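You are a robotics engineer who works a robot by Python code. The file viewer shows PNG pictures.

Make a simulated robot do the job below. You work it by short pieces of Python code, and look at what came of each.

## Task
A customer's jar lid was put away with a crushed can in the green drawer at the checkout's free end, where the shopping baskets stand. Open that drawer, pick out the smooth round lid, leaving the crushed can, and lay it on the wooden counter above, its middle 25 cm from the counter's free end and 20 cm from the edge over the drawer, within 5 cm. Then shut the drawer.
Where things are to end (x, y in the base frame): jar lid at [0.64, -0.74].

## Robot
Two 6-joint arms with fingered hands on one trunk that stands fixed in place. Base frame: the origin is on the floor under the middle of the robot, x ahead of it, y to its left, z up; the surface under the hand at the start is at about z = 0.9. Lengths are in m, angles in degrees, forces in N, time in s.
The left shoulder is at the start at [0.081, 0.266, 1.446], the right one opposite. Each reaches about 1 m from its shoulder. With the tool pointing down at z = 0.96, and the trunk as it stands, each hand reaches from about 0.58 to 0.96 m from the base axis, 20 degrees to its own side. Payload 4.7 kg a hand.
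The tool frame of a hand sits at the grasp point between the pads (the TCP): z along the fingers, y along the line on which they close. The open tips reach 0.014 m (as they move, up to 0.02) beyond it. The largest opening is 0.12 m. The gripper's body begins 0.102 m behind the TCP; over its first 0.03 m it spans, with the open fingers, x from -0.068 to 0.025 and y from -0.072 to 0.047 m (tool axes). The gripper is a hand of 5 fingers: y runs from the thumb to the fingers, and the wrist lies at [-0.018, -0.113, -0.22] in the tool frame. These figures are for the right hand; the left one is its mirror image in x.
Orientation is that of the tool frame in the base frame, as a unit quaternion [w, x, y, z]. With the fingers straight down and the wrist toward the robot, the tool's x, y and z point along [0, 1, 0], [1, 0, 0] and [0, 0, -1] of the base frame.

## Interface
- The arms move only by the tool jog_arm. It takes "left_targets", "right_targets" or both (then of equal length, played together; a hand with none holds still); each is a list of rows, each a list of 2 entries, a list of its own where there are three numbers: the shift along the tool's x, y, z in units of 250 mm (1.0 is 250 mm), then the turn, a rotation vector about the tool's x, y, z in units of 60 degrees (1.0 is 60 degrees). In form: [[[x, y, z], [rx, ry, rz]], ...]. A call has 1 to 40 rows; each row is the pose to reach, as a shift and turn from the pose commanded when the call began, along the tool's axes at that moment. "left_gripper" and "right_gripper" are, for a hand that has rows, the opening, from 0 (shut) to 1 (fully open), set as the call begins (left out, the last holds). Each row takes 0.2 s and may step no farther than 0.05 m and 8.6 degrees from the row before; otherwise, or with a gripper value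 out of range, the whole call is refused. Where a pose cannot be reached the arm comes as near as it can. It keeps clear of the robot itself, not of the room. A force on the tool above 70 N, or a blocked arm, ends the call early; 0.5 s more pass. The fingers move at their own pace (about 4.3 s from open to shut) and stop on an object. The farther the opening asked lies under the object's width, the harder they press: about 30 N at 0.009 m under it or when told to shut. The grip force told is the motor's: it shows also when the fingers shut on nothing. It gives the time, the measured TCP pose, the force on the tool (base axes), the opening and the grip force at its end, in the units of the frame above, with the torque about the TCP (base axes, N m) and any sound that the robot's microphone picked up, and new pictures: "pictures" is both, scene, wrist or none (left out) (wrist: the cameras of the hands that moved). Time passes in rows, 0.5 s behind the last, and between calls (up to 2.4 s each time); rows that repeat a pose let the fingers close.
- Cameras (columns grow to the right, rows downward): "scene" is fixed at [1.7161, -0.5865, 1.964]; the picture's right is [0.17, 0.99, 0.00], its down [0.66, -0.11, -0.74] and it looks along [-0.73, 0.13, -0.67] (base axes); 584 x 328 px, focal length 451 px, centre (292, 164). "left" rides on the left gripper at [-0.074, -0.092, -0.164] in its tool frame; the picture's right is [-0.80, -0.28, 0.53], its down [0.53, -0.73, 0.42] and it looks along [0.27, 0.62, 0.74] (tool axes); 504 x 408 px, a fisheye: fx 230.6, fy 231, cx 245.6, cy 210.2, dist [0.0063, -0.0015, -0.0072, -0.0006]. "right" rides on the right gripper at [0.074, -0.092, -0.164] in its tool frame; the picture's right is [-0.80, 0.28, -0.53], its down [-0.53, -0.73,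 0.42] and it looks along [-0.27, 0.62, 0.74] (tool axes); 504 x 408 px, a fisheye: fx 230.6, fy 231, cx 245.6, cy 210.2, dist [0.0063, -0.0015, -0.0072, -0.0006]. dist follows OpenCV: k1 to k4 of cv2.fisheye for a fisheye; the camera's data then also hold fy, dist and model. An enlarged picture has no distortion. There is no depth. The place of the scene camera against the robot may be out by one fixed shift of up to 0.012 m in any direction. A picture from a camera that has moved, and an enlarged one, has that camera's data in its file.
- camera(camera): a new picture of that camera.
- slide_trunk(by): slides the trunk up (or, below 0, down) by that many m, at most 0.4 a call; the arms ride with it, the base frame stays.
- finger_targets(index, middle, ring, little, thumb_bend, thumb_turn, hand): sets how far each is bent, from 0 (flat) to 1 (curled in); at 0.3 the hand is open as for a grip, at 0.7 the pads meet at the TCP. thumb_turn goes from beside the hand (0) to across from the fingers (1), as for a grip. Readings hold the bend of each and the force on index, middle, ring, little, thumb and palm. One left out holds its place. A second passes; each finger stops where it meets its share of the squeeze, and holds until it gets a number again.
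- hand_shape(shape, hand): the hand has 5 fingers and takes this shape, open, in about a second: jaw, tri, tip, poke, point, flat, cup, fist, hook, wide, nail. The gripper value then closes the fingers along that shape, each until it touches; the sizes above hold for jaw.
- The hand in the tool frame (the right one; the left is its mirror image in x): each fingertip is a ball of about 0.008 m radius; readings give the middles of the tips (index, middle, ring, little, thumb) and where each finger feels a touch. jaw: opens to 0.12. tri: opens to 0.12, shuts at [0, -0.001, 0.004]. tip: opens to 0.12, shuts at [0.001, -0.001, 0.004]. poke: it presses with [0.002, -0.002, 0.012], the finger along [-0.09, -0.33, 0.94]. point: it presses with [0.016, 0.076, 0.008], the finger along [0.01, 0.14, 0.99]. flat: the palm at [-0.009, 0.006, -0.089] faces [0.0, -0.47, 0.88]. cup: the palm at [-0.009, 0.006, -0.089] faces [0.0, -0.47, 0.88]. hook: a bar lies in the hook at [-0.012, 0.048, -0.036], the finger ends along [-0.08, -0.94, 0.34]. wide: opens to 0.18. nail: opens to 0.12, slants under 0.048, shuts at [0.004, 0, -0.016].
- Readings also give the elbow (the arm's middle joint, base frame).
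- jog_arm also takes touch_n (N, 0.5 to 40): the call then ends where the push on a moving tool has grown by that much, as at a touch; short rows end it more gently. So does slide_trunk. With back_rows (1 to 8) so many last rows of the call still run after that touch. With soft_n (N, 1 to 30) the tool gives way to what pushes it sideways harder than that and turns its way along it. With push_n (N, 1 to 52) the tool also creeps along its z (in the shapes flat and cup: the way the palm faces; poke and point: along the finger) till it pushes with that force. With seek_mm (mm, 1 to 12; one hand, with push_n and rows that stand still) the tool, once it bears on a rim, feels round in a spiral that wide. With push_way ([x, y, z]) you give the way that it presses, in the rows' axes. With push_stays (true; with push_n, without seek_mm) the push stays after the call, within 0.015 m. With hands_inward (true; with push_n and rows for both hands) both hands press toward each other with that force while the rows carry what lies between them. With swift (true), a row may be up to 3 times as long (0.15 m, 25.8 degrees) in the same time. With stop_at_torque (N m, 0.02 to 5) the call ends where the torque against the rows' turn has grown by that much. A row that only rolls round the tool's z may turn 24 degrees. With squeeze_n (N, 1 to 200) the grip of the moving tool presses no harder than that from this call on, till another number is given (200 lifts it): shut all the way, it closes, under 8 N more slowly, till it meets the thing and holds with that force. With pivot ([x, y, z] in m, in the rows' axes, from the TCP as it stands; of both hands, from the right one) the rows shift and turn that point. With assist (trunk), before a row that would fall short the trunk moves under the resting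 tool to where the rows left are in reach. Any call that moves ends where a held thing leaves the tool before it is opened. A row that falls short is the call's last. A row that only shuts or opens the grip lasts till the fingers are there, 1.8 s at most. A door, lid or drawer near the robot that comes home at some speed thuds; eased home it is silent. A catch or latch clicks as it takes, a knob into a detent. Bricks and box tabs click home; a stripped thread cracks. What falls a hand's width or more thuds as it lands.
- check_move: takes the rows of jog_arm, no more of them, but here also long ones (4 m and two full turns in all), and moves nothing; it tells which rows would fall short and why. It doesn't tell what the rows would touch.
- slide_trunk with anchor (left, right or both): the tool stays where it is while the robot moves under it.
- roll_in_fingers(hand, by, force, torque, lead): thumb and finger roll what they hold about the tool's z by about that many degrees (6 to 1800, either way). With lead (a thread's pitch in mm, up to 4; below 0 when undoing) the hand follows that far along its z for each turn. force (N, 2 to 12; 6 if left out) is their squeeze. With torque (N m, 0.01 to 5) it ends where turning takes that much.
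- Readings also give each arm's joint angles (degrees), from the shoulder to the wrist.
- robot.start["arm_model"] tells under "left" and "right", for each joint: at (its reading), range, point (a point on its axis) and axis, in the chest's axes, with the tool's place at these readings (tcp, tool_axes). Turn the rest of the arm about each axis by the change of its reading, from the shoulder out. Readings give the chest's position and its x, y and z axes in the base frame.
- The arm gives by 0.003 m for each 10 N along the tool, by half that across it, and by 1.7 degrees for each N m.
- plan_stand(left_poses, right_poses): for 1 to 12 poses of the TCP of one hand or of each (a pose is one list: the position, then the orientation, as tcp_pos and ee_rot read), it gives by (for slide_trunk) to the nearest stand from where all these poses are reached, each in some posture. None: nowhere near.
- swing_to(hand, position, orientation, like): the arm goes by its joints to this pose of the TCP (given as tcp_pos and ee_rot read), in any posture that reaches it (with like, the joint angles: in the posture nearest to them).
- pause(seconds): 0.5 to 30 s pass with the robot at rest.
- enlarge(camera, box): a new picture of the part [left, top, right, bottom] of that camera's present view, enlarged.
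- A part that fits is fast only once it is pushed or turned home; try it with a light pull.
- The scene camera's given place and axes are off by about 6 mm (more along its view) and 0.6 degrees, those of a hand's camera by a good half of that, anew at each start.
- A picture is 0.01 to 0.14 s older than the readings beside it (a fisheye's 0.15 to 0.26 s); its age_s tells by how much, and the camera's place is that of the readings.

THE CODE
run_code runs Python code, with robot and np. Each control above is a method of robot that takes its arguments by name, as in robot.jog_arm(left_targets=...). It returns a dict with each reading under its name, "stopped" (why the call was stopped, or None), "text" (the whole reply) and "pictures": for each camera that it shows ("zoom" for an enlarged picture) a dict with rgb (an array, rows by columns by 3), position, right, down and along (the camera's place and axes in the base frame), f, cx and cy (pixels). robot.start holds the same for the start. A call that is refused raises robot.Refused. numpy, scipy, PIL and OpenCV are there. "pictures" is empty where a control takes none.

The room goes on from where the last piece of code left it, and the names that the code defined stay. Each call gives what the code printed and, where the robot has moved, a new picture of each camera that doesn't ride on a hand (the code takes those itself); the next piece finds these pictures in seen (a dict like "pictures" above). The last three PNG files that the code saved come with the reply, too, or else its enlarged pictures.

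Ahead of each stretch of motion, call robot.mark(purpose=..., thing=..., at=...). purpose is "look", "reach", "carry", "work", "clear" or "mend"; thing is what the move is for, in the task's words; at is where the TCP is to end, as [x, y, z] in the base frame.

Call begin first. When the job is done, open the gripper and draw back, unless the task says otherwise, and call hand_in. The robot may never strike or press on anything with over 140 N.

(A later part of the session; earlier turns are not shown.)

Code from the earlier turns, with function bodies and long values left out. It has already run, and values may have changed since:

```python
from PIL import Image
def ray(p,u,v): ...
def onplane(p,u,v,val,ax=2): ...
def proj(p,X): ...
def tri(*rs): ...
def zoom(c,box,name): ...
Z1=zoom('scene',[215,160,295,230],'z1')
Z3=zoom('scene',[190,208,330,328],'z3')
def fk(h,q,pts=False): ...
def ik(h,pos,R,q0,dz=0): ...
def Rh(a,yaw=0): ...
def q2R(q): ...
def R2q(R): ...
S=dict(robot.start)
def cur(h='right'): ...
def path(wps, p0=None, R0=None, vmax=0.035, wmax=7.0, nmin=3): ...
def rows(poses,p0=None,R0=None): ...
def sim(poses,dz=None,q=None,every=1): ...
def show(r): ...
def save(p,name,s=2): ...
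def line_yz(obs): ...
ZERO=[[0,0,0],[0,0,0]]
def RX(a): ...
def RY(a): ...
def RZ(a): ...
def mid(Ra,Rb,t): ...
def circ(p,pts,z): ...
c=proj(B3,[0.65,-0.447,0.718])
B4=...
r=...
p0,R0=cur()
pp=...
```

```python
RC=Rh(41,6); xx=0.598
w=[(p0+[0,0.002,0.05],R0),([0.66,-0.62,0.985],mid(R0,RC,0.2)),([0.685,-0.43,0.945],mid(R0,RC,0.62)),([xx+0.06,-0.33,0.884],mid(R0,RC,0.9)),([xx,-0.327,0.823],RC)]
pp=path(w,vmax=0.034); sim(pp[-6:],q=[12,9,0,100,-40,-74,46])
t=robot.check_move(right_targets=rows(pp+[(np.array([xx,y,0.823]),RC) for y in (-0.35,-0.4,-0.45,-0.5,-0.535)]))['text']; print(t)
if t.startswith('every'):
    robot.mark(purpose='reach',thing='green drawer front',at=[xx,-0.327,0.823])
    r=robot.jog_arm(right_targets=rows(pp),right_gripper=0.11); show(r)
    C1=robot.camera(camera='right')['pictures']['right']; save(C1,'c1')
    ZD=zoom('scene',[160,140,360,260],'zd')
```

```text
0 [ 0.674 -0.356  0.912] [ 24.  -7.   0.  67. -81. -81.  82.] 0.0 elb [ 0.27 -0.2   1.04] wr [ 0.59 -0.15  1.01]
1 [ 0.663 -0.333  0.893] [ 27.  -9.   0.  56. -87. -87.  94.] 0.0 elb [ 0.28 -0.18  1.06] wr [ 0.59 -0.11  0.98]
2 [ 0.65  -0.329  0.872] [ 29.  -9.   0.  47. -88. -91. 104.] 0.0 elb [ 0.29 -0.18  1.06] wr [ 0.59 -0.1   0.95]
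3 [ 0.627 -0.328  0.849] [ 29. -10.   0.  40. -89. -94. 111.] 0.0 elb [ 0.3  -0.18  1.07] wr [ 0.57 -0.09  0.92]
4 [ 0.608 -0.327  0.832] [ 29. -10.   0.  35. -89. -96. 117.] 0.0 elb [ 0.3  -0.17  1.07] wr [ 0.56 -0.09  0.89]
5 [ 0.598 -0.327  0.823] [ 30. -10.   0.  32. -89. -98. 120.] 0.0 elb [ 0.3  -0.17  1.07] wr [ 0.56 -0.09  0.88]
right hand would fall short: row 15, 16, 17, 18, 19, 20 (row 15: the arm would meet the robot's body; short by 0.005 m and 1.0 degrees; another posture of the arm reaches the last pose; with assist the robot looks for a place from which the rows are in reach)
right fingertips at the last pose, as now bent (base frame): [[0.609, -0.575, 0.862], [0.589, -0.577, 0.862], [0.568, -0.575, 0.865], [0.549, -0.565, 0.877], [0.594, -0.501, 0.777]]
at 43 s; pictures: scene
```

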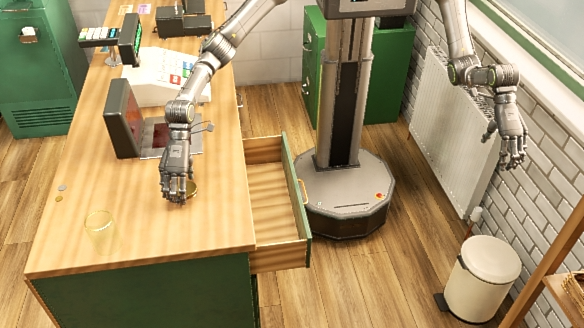

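```python
RC=Rh(41,5); xx=0.604
w=[(p0+[0,0.002,0.05],R0),([0.66,-0.62,0.985],mid(R0,RC,0.2)),([0.695,-0.43,0.945],mid(R0,RC,0.62)),([xx+0.062,-0.331,0.882],mid(R0,RC,0.9)),([xx,-0.328,0.823],RC)]
pp=path(w,vmax=0.034); sim(pp[-6:],q=[12,9,0,100,-40,-74,46])
t=robot.check_move(right_targets=rows(pp+[(np.array([xx,y,0.823]),RC) for y in (-0.35,-0.4,-0.45,-0.5,-0.535)]))['text']; print(t)
if t.startswith('every'):
    robot.mark(purpose='reach',thing='green drawer front',at=[xx,-0.328,0.823])
    r=robot.jog_arm(right_targets=rows(pp),right_gripper=0.11); show(r)
    C1=robot.camera(camera='right')['pictures']['right']; save(C1,'c1')
    ZD=zoom('scene',[160,140,360,260],'zd')
```

```text
0 [ 0.683 -0.357  0.911] [ 26.  -6.   0.  64. -80. -82.  84.] 0.0 elb [ 0.28 -0.2   1.05] wr [ 0.6  -0.15  1.01]
1 [ 0.672 -0.335  0.891] [ 29.  -8.   0.  52. -86. -88.  96.] 0.0 elb [ 0.3  -0.19  1.06] wr [ 0.6  -0.11  0.98]
2 [ 0.657 -0.33   0.871] [ 31.  -9.   0.  42. -87. -92. 106.] 0.0 elb [ 0.31 -0.18  1.07] wr [ 0.6  -0.1   0.94]
3 [ 0.634 -0.329  0.848] [ 32.  -9.   0.  35. -87. -95. 114.] 0.0 elb [ 0.31 -0.18  1.08] wr [ 0.59 -0.09  0.91]
4 [ 0.614 -0.328  0.831] [ 32.  -9.   0.  30. -87. -98. 120.] 0.0 elb [ 0.32 -0.17  1.08] wr [ 0.57 -0.09  0.89]
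5 [ 0.604 -0.328  0.823] [ 33. -10.   0.  26. -86. -99. 123.] 0.0 elb [ 0.32 -0.17  1.08] wr [ 0.57 -0.09  0.88]
every row is in reach
right fingertips at the last pose, as now bent (base frame): [[0.614, -0.575, 0.862], [0.594, -0.577, 0.862], [0.574, -0.575, 0.865], [0.555, -0.564, 0.877], [0.6, -0.501, 0.777]]
stopped: None
t: 48.1
right_tcp_pos: [0.6031, -0.3281, 0.8216]
right_ee_rot: [0.414, 0.909, 0.041, 0.019]
right_contact_force: [0.0, -0.9, -0.1]
right_wrist_torque: [0.0, -0.06, -0.04]
right_gripper_width: 0.0142
right_gripper_force: 0.0
right_shape: jaw
right_bend: [0.66, 0.66, 0.65, 0.65, 0.66, 1.0]
right_finger forces: [0.1, 0.0, 0.0, 0.1, 0.0, 0.0]
right_fingertips: [[0.0066, 0.0155, 0.0041], [-0.0135, 0.0148, 0.0039], [-0.0328, 0.0157, 0.0006], [-0.0498, 0.0185, -0.0138], [0.0005, -0.0158, 0.0041]]
right_joint angles: [31.3, -9.7, 0.0, 29.8, -87.6, -98.4, 121.5]
right_elbow: [0.3071, -0.1734, 1.0727]
right joints allow a turn about the tool's z of: [0.0, 0.0]
trunk travel left (down, up): [-0.899, 0.041]
chest position: [0.0072, 0.0009, 1.4222]
chest axes: [[1.0, 0.0, -0.0043], [0.0, 1.0, -0.0006], [0.0043, 0.0006, 1.0]]
zd (328, 584, 3) {'position': array([ 1.7161, -0.5865,  1.964 ]), 'right': array([0.1681, 0.9858, 0.    ]), 'down': array([ 0.6576, -0.1121, -0.745 ]), 'along': array([-0.7343,  0.1252, -0.6671]), 'f': 1231.6, 'cx': 379.5, 'cy': 65.6, 'age_s': 0.097}
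at 48 s; pictures: scene, c1.png, zd.png
```

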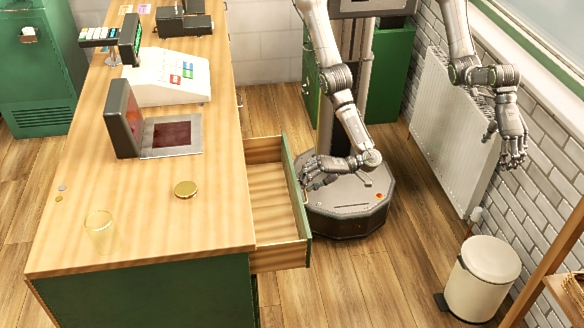

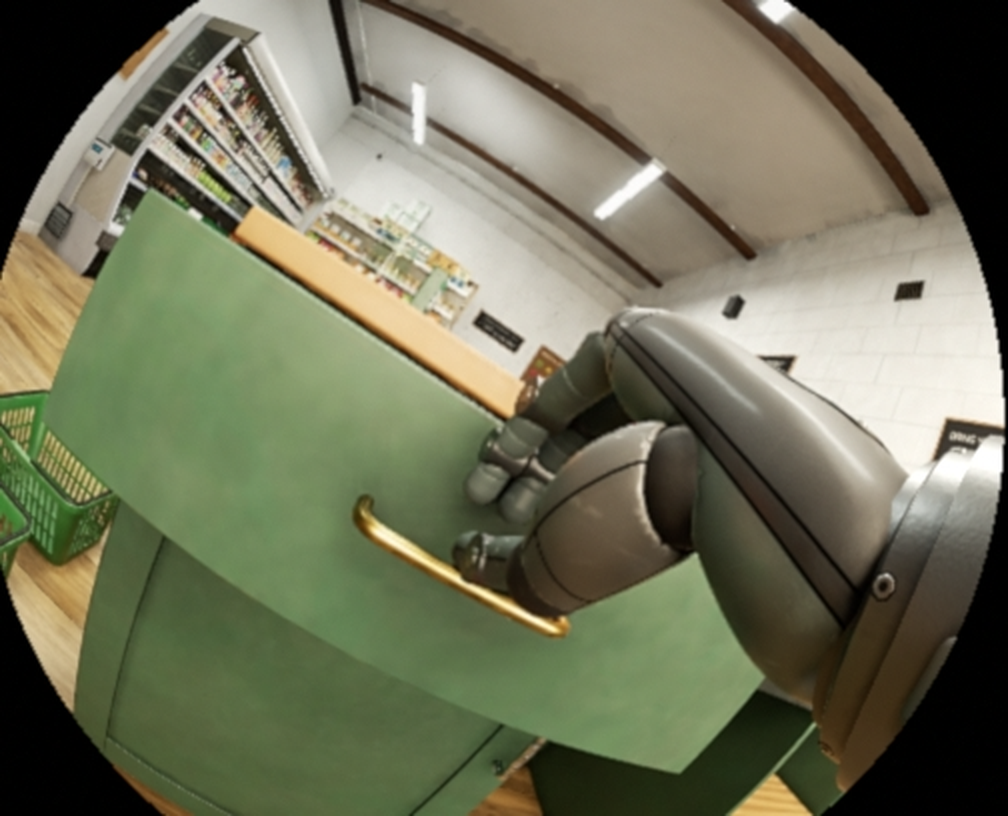

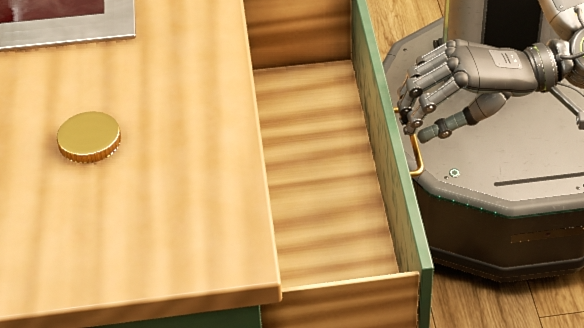

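```python
p0,R0=cur()
robot.mark(purpose='work',thing='green drawer',at=[0.603,-0.524,0.818])
ys=[-0.333,-0.339,-0.345,-0.353]+list(np.linspace(-0.365,-0.49,10))+[-0.499,-0.505]
pp=[(np.array([0.603,y,np.interp(-y,[0.33,0.42],[0.8216,0.818])]),R0) for y in ys]
r=robot.jog_arm(right_targets=rows(pp)); show(r)
if r['stopped'] is None:
    p0,R0=cur()
    pp=[(p0+[0,-0.004*(i+1),0],R0) for i in range(9)]
    r=robot.jog_arm(right_targets=rows(pp),touch_n=9); show(r)
C2=robot.camera(camera='right')['pictures']['right']; save(C2,'c2')
Z3b=zoom('scene',[190,208,330,328],'z3b')
```

```text
stopped: None
t: 51.8
right_tcp_pos: [0.6026, -0.5046, 0.8203]
right_ee_rot: [0.414, 0.909, 0.04, 0.019]
right_contact_force: [1.7, 4.2, 0.8]
right_wrist_torque: [-0.12, 0.03, 0.0]
right_gripper_width: 0.0138
right_gripper_force: 0.1
right_shape: jaw
right_bend: [0.66, 0.66, 0.65, 0.65, 0.66, 1.0]
right_finger forces: [0.0, 3.3, 0.0, 0.0, 0.0, 0.0]
right_fingertips: [[0.0066, 0.0155, 0.0041], [-0.0136, 0.0149, 0.0048], [-0.0328, 0.0157, 0.0006], [-0.0498, 0.0185, -0.0138], [-0.0002, -0.0169, 0.0034]]
right_touch: [-, [-0.015, 0.0376, 0.0005], -, -, -]
right_joint angles: [23.7, 3.7, 0.0, 43.0, -81.9, -86.6, 114.4]
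right_elbow: [0.2735, -0.2829, 1.0447]
right joints allow a turn about the tool's z of: [20.0, -240.0]
trunk travel left (down, up): [-0.899, 0.041]
chest position: [0.0071, 0.0007, 1.4222]
chest axes: [[1.0, 0.0001, -0.0042], [-0.0001, 1.0, -0.0005], [0.0042, 0.0005, 1.0]]
stopped: stopped in row 7 (right hand): the force on the tool changed by as much as was asked; the commanded pose now lies on the row's line, as far along as the tool got
t: 53.6
right_tcp_pos: [0.6015, -0.5143, 0.8197]
right_ee_rot: [0.416, 0.908, 0.04, 0.019]
right_contact_force: [0.1, 6.5, -3.1]
right_wrist_torque: [-0.19, -0.07, -0.08]
right_gripper_width: 0.0134
right_gripper_force: 0.0
right_shape: jaw
right_bend: [0.66, 0.67, 0.66, 0.65, 0.66, 1.0]
right_finger forces: [0.0, 7.5, 0.1, 0.0, 0.0, 0.0]
right_fingertips: [[0.0066, 0.0155, 0.0041], [-0.0124, 0.0128, 0.0037], [-0.033, 0.0146, -0.0004], [-0.0498, 0.0185, -0.0138], [-0.0002, -0.0169, 0.0034]]
right_touch: [-, [-0.0138, 0.0437, -0.0109], -, -, -]
right_joint angles: [23.7, 4.5, 0.0, 42.8, -81.5, -86.2, 114.6]
right_elbow: [0.2769, -0.2836, 1.0462]
right joints allow a turn about the tool's z of: [20.0, -240.0]
trunk travel left (down, up): [-0.899, 0.041]
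chest position: [0.0061, 0.0008, 1.4222]
chest axes: [[1.0, -0.0004, -0.0044], [0.0004, 1.0, -0.0002], [0.0044, 0.0002, 1.0]]
stopped in row 7 (right hand): the force on the tool changed by as much as was asked; the commanded pose now lies on the row's line, as far along as the tool got
z3b (328, 584, 3) {'position': array([ 1.7161, -0.5865,  1.964 ]), 'right': array([0.1681, 0.9858, 0.    ]), 'down': array([ 0.6576, -0.1121, -0.745 ]), 'along': array([-0.7343,  0.1252, -0.6671]), 'f': 1231.6, 'cx': 379.5, 'cy': -120.3, 'age_s': 0.127}
at 54 s; pictures: scene, c2.png, z3b.png
```

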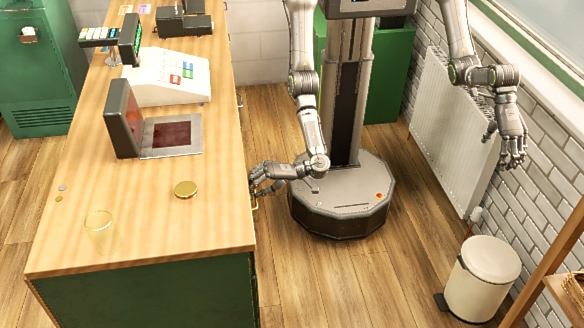

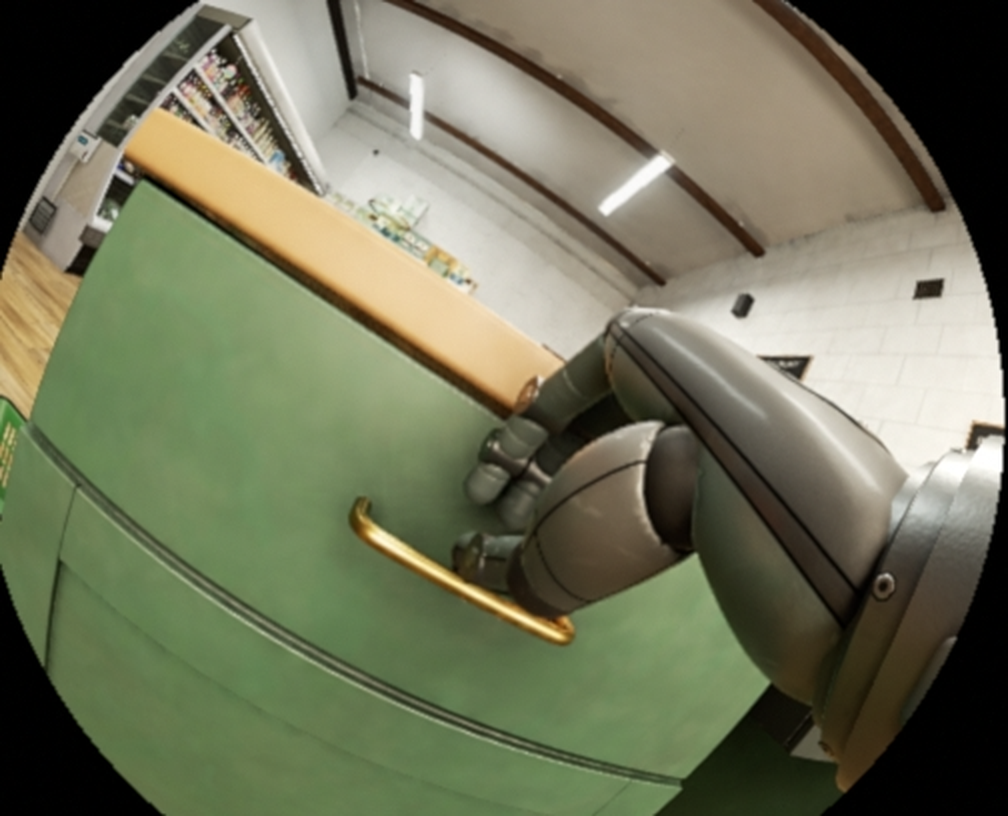

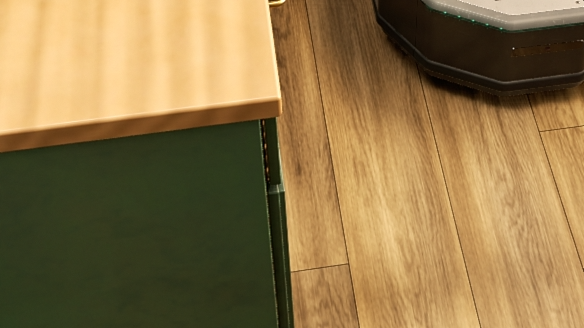

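```python
Z1b=zoom('scene',[215,160,295,230],'z1b')
a=np.concatenate([Z1['rgb'][170:260,250:330],Z1b['rgb'][170:260,250:330]],0)
b=np.concatenate([Z3['rgb'][110:200,235:315],Z3b['rgb'][110:200,235:315]],0)
Image.fromarray(np.concatenate([a,b],1)).resize((800,900),Image.LANCZOS).save('cmp.png')
```

```text
z1b (328, 584, 3) {'position': array([ 1.7161, -0.5865,  1.964 ]), 'right': array([0.1681, 0.9858, 0.    ]), 'down': array([ 0.6576, -0.1121, -0.745 ]), 'along': array([-0.7343,  0.1252, -0.6671]), 'f': 2111.3, 'cx': 465.4, 'cy': 18.7, 'age_s': 0.127}
at 54 s; pictures: z1b.png, cmp.png
```

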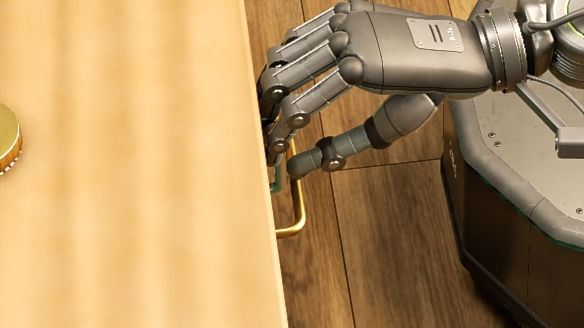

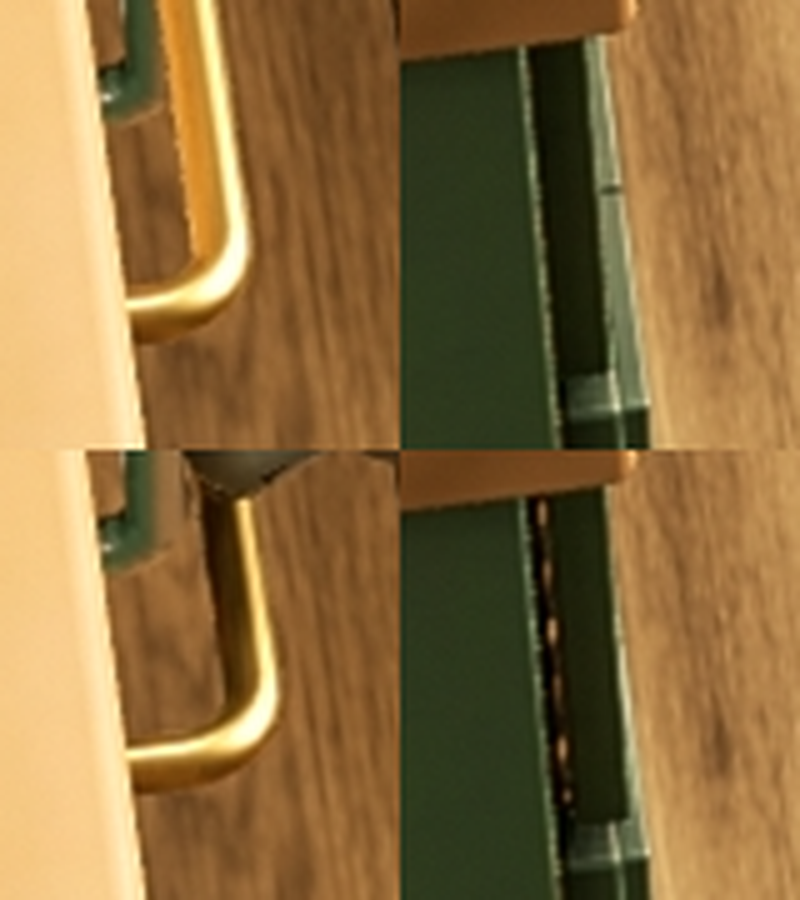

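```python
p0,R0=cur()
robot.mark(purpose='work',thing='green drawer',at=[0.602,-0.525,0.817])
R1=Rh(28,3)
pp=[(p0+[0,0,-0.0015],mid(R0,R1,0.35)),(p0+[0,-0.001,-0.003],mid(R0,R1,0.7)),(p0+[0,-0.003,-0.003],R1)]+[(p0+[0,-0.003-0.003*(i+1),-0.003],R1) for i in range(7)]
r=robot.jog_arm(right_targets=rows(pp),touch_n=8); show(r)
Z1b=zoom('scene',[215,160,295,230],'z1b')
Z3b=zoom('scene',[190,208,330,328],'z3b')
a=np.concatenate([Z1['rgb'][170:260,250:330],Z1b['rgb'][170:260,250:330]],0)
b=np.concatenate([Z3['rgb'][110:200,235:315],Z3b['rgb'][110:200,235:315]],0)
Image.fromarray(np.concatenate([a,b],1)).resize((800,900),Image.LANCZOS).save('cmp.png')
```

```text
stopped: None
t: 55.0
right_tcp_pos: [0.6037, -0.5174, 0.8182]
right_ee_rot: [0.474, 0.88, 0.031, 0.018]
right_contact_force: [-0.9, 2.1, 2.5]
right_wrist_torque: [-0.03, 0.0, -0.01]
right_gripper_width: 0.0138
right_gripper_force: 0.0
right_shape: jaw
right_bend: [0.66, 0.63, 0.66, 0.65, 0.66, 1.0]
right_finger forces: [0.0, 0.8, 0.0, 0.0, 2.3, 0.1]
right_fingertips: [[0.0066, 0.0155, 0.0041], [-0.013, 0.0178, 0.0061], [-0.033, 0.0146, -0.0004], [-0.0498, 0.0185, -0.0138], [-0.0007, -0.0148, 0.0034]]
right_touch: [-, [-0.0139, 0.0402, 0.0016], -, -, [0.0043, -0.023, 0.0092]]
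right_joint angles: [34.6, 4.6, 0.0, 14.1, -85.6, -90.2, 133.0]
right_elbow: [0.3444, -0.2709, 1.085]
right hand out of reach, approached as far as the arm can: row 3 (row 3: the arm is stretched; short by 0.003 m and 5.0 degrees)
right joints allow a turn about the tool's z of: [0.0, -230.0]
trunk travel left (down, up): [-0.899, 0.041]
chest position: [0.0048, 0.0006, 1.4223]
chest axes: [[1.0, -0.0001, -0.0039], [0.0001, 1.0, -0.0004], [0.0039, 0.0004, 1.0]]
z1b (328, 584, 3) {'position': array([ 1.7161, -0.5865,  1.964 ]), 'right': array([0.1681, 0.9858, 0.    ]), 'down': array([ 0.6576, -0.1121, -0.745 ]), 'along': array([-0.7343,  0.1252, -0.6671]), 'f': 2111.3, 'cx': 465.4, 'cy': 18.7, 'age_s': 0.106}
z3b (328, 584, 3) {'position': array([ 1.7161, -0.5865,  1.964 ]), 'right': array([0.1681, 0.9858, 0.    ]), 'down': array([ 0.6576, -0.1121, -0.745 ]), 'along': array([-0.7343,  0.1252, -0.6671]), 'f': 1231.6, 'cx': 379.5, 'cy': -120.3, 'age_s': 0.106}
at 55 s; pictures: scene, z1b.png, z3b.png, cmp.png
```

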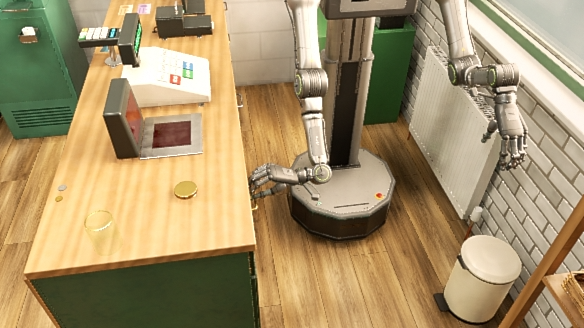

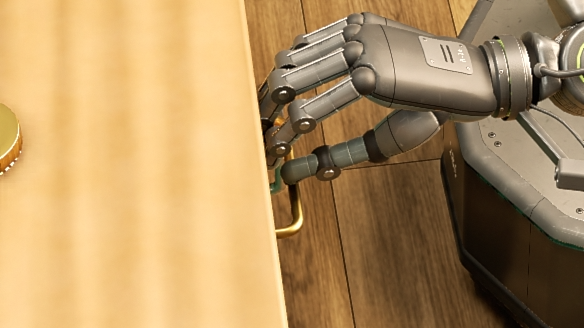

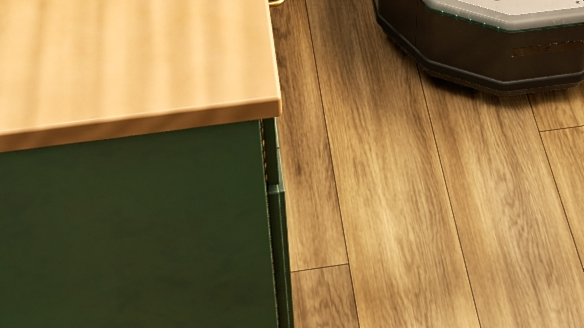

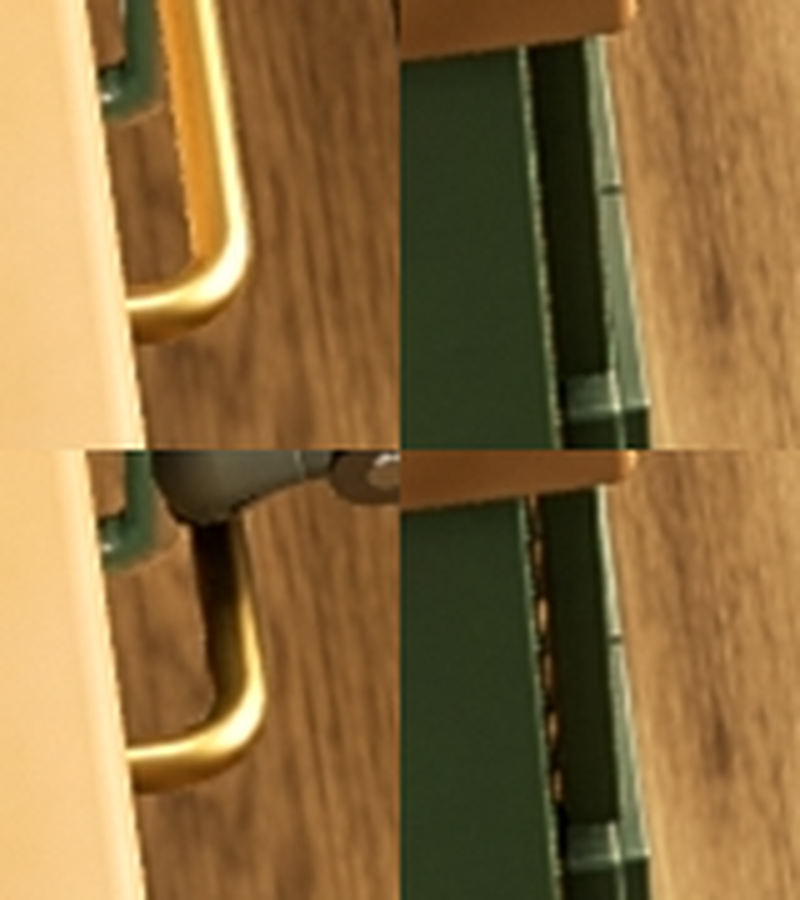

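```python
p0,R0=cur()
pp=[(p0+[-0.0006*(i+1),-0.003*(i+1),0.0002*(i+1)],R0) for i in range(5)]
t=robot.check_move(right_targets=rows(pp))['text']; print(t)
if t.startswith('every'):
    r=robot.jog_arm(right_targets=rows(pp),touch_n=9); show(r)
Z1b=zoom('scene',[215,160,295,230],'z1b')
Z3b=zoom('scene',[190,208,330,328],'z3b')
a=np.concatenate([Z1['rgb'][170:260,250:330],Z1b['rgb'][170:260,250:330]],0)
b=np.concatenate([Z3['rgb'][110:200,235:315],Z3b['rgb'][110:200,235:315]],0)
Image.fromarray(np.concatenate([a,b],1)).resize((800,900),Image.LANCZOS).save('cmp.png')
```

```text
every row is in reach
right fingertips at the last pose, as now bent (base frame): [[0.607, -0.545, 0.829], [0.587, -0.549, 0.83], [0.567, -0.544, 0.831], [0.549, -0.535, 0.841], [0.599, -0.528, 0.804]]
stopped: stopped in row 5 (right hand): the force on the tool changed by as much as was asked; the commanded pose now lies on the row's line, as far along as the tool got
t: 56.5
right_tcp_pos: [0.6038, -0.5224, 0.8176]
right_ee_rot: [0.475, 0.879, 0.031, 0.016]
right_contact_force: [1.4, 6.5, -2.7]
right_wrist_torque: [-0.21, 0.01, -0.07]
right_gripper_width: 0.0117
right_gripper_force: 0.0
right_shape: jaw
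right_bend: [0.66, 0.68, 0.66, 0.65, 0.66, 1.0]
right_finger forces: [0.0, 6.6, 0.0, 0.0, 0.7, 0.0]
right_fingertips: [[0.0069, 0.0157, 0.0051], [-0.0129, 0.0116, 0.0039], [-0.033, 0.0146, -0.0004], [-0.0498, 0.0185, -0.0138], [-0.0007, -0.0148, 0.0034]]
right_touch: [-, [-0.0139, 0.0411, -0.0083], -, -, [0.0037, -0.025, 0.0078]]
right_joint angles: [33.4, 4.9, 0.0, 16.6, -85.9, -90.1, 131.4]
right_elbow: [0.3409, -0.2759, 1.0828]
right joints allow a turn about the tool's z of: [0.0, -230.0]
trunk travel left (down, up): [-0.899, 0.041]
chest position: [0.0056, 0.0031, 1.422]
chest axes: [[1.0, -0.0002, -0.0049], [0.0002, 1.0, -0.0005], [0.0049, 0.0005, 1.0]]
stopped in row 5 (right hand): the force on the tool changed by as much as was asked; the commanded pose now lies on the row's line, as far along as the tool got
z1b (328, 584, 3) {'position': array([ 1.7161, -0.5865,  1.964 ]), 'right': array([0.1681, 0.9858, 0.    ]), 'down': array([ 0.6576, -0.1121, -0.745 ]), 'along': array([-0.7343,  0.1252, -0.6671]), 'f': 2111.3, 'cx': 465.4, 'cy': 18.7, 'age_s': 0.102}
z3b (328, 584, 3) {'position': array([ 1.7161, -0.5865,  1.964 ]), 'right': array([0.1681, 0.9858, 0.    ]), 'down': array([ 0.6576, -0.1121, -0.745 ]), 'along': array([-0.7343,  0.1252, -0.6671]), 'f': 1231.6, 'cx': 379.5, 'cy': -120.3, 'age_s': 0.102}
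at 56 s; pictures: scene, z1b.png, z3b.png, cmp.png
```

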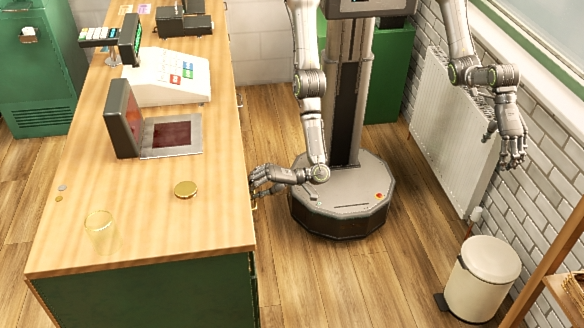

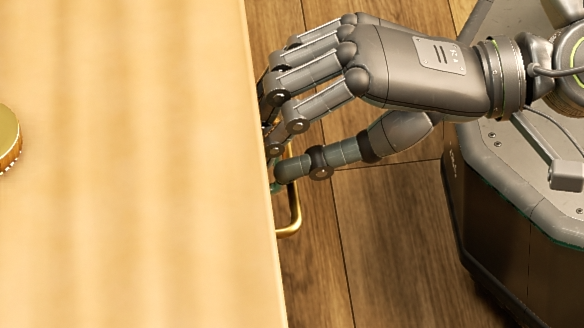

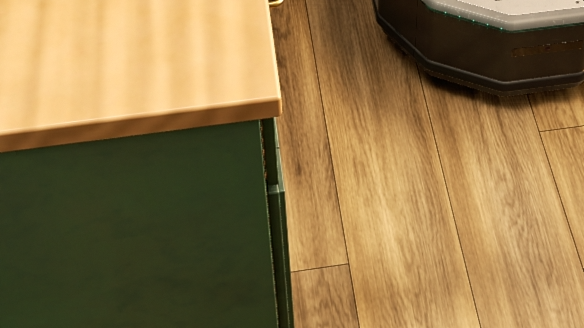

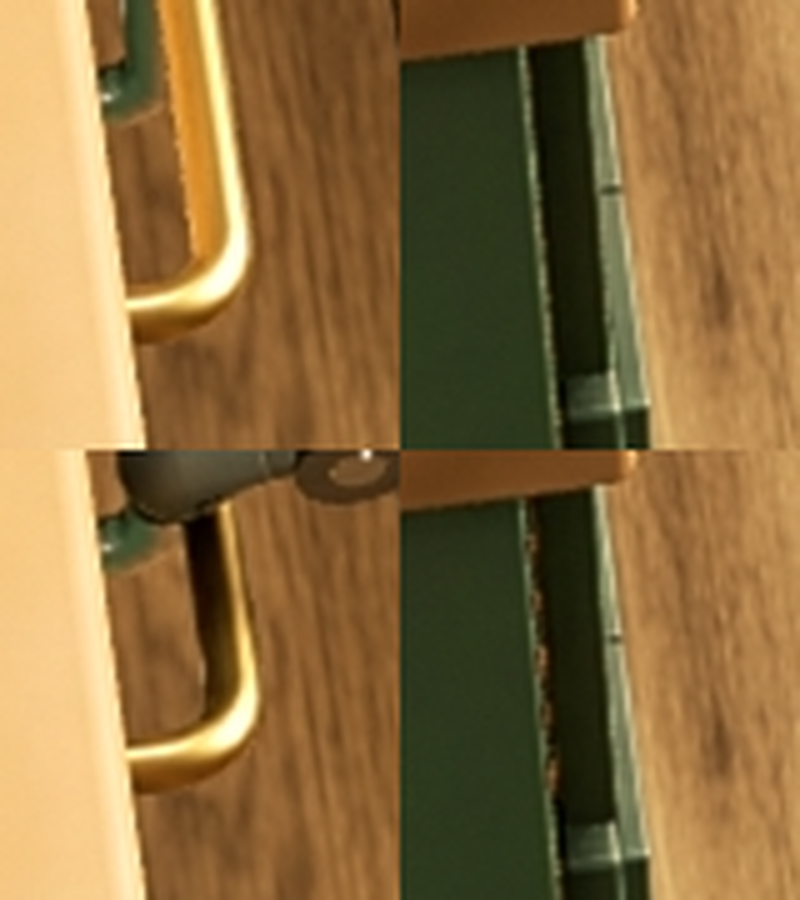

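```python
p0,R0=cur()
E=np.array([0.59,-0.41,0.90])
pp=path([(p0+[-0.003,0.035,0.018],R0),(E,Rh(38,3))],vmax=0.03)
t=robot.check_move(right_targets=rows(pp))['text']; print(t)
if t.startswith('every'):
    robot.mark(purpose='clear',thing='green drawer',at=E.tolist())
    r=robot.jog_arm(right_targets=rows(pp),right_gripper=1.0); show(r)
    Z1b=zoom('scene',[215,160,295,230],'z1b')
    Z3b=zoom('scene',[190,208,330,328],'z3b')
    a=np.concatenate([Z1['rgb'][170:260,250:330],Z1b['rgb'][170:260,250:330]],0)
    b=np.concatenate([Z3['rgb'][110:200,235:315],Z3b['rgb'][110:200,235:315]],0)
    Image.fromarray(np.concatenate([a,b],1)).resize((800,900),Image.LANCZOS).save('cmp.png')
    ZD=zoom('scene',[120,150,300,270],'zd')
    C3=robot.camera(camera='right')['pictures']['right']; save(C3,'c3')
```

```text
every row is in reach
right fingertips at the last pose, as now bent (base frame): [[0.595, -0.424, 0.91], [0.575, -0.423, 0.908], [0.555, -0.422, 0.913], [0.537, -0.414, 0.924], [0.587, -0.405, 0.887]]
stopped: None
t: 59.3
right_tcp_pos: [0.5865, -0.4092, 0.9007]
right_ee_rot: [0.436, 0.899, 0.024, 0.012]
right_contact_force: [-0.1, -1.4, 0.4]
right_wrist_torque: [-0.01, 0.0, 0.0]
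right_gripper_width: 0.1179
right_gripper_force: 0.2
right_shape: jaw
right_bend: [0.31, 0.3, 0.3, 0.3, 0.31, 0.97]
right_finger forces: [0.1, 0.1, 0.0, 0.0, 0.0, 0.0]
right_fingertips: [[0.0081, 0.0679, 0.0038], [-0.0139, 0.0682, 0.0048], [-0.0332, 0.0687, -0.0001], [-0.0514, 0.0672, -0.0215], [-0.0003, -0.0692, 0.0017]]
right_joint angles: [19.2, -5.6, 0.0, 63.2, -92.6, -94.7, 98.8]
right_elbow: [0.2394, -0.2164, 1.0296]
right joints allow a turn about the tool's z of: [30.0, -190.0]
trunk travel left (down, up): [-0.899, 0.041]
chest position: [0.0065, 0.0006, 1.4221]
chest axes: [[1.0, 0.0, -0.0041], [0.0, 1.0, -0.0004], [0.0041, 0.0004, 1.0]]
z1b (328, 584, 3) {'position': array([ 1.7161, -0.5865,  1.964 ]), 'right': array([0.1681, 0.9858, 0.    ]), 'down': array([ 0.6576, -0.1121, -0.745 ]), 'along': array([-0.7343,  0.1252, -0.6671]), 'f': 2111.3, 'cx': 465.4, 'cy': 18.7, 'age_s': 0.127}
z3b (328, 584, 3) {'position': array([ 1.7161, -0.5865,  1.964 ]), 'right': array([0.1681, 0.9858, 0.    ]), 'down': array([ 0.6576, -0.1121, -0.745 ]), 'along': array([-0.7343,  0.1252, -0.6671]), 'f': 1231.6, 'cx': 379.5, 'cy': -120.3, 'age_s': 0.127}
zd (328, 584, 3) {'position': array([ 1.7161, -0.5865,  1.964 ]), 'right': array([0.1681, 0.9858, 0.    ]), 'down': array([ 0.6576, -0.1121, -0.745 ]), 'along': array([-0.7343,  0.1252, -0.6671]), 'f': 1231.6, 'cx': 516.1, 'cy': 38.3, 'age_s': 0.127}
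at 59 s; pictures: scene, cmp.png, zd.png, c3.png
```

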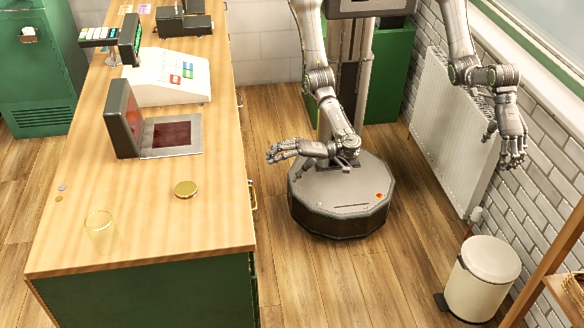

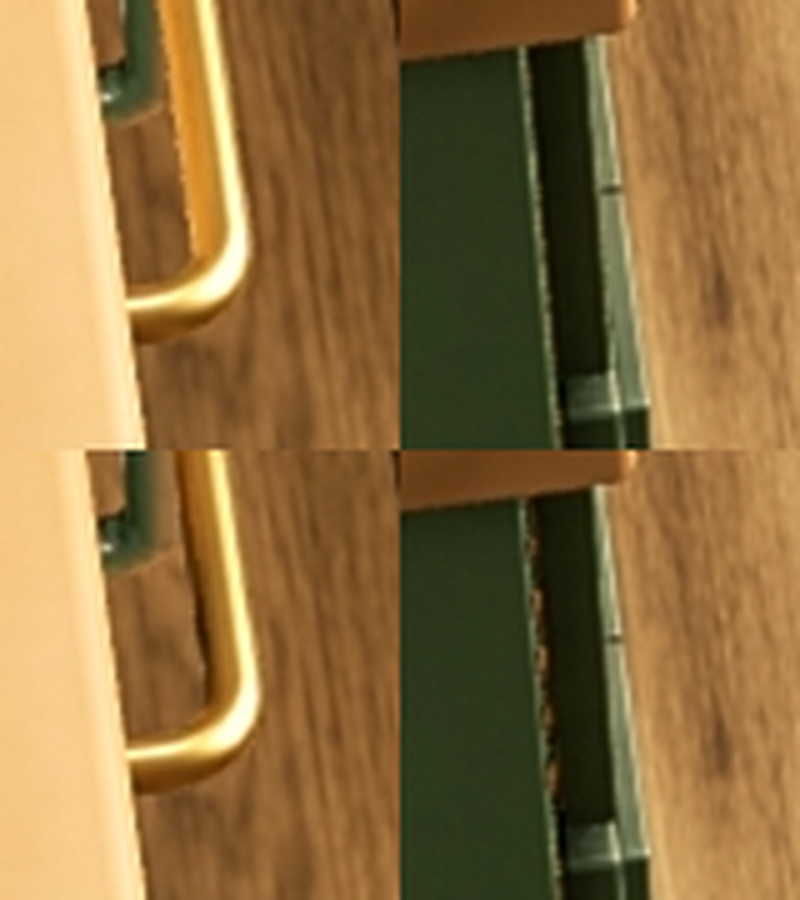

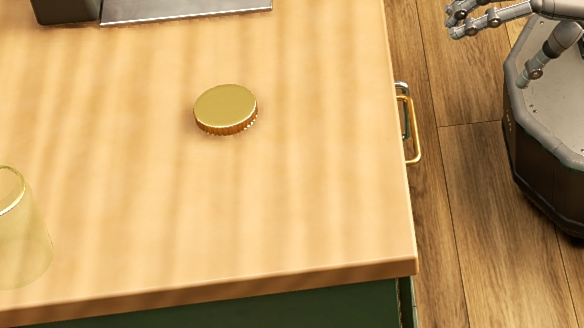

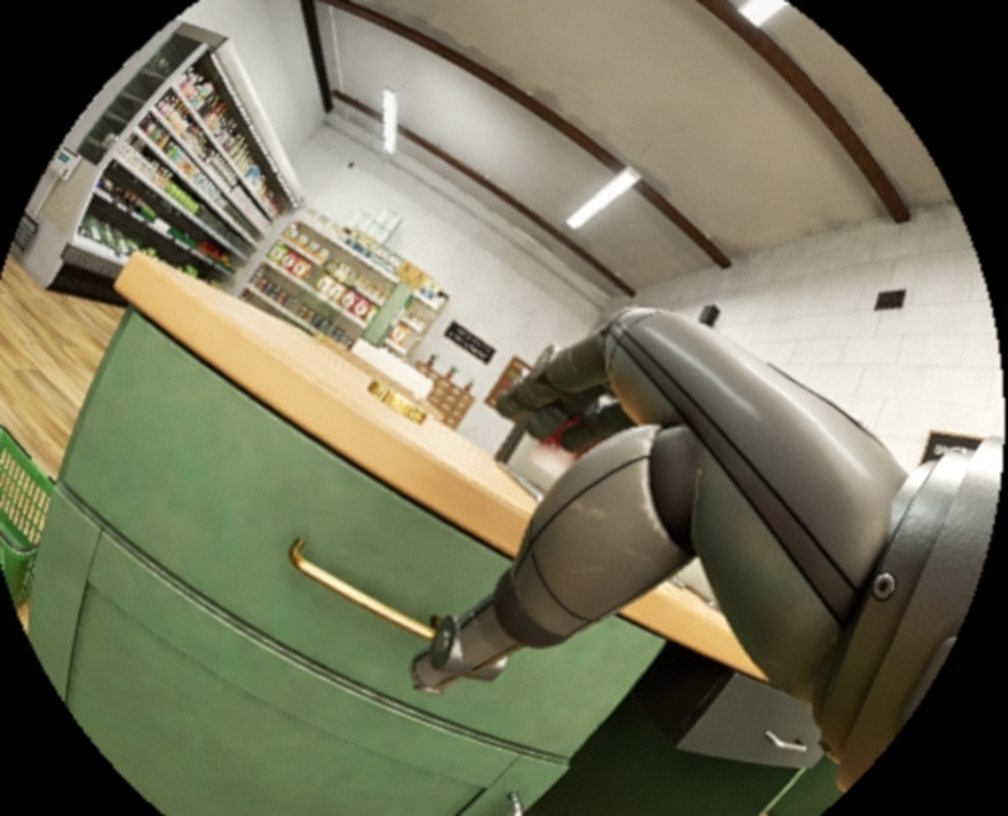

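```python
L=onplane(ZD,225,105,0.9145); Cn=onplane(ZD,416,258,0.9)
print(L,Cn,'from free end',Cn[0]-L[0],'from edge',Cn[1]-L[1])
def ridge(p):
    g=p['rgb'][140:215,280:310].astype(float).sum(2); w=np.clip(g-0.85*g.max(1,keepdims=True),0,None)
    return ((w*np.arange(30)).sum(1)/w.sum(1)).mean()
print('handle offset mm',(ridge(Z1b)-ridge(Z1))*1.6/2111*1000)
```

```text
[ 0.6207 -0.7554  0.9145] [ 0.8773 -0.5531  0.9   ] from free end 0.2566705309105799 from edge 0.20228974433453017
handle offset mm 1.725961391875656
at 59 s; pictures: none, as the robot has not moved
```

Request:
hand_in()

```text
Handed in.
```

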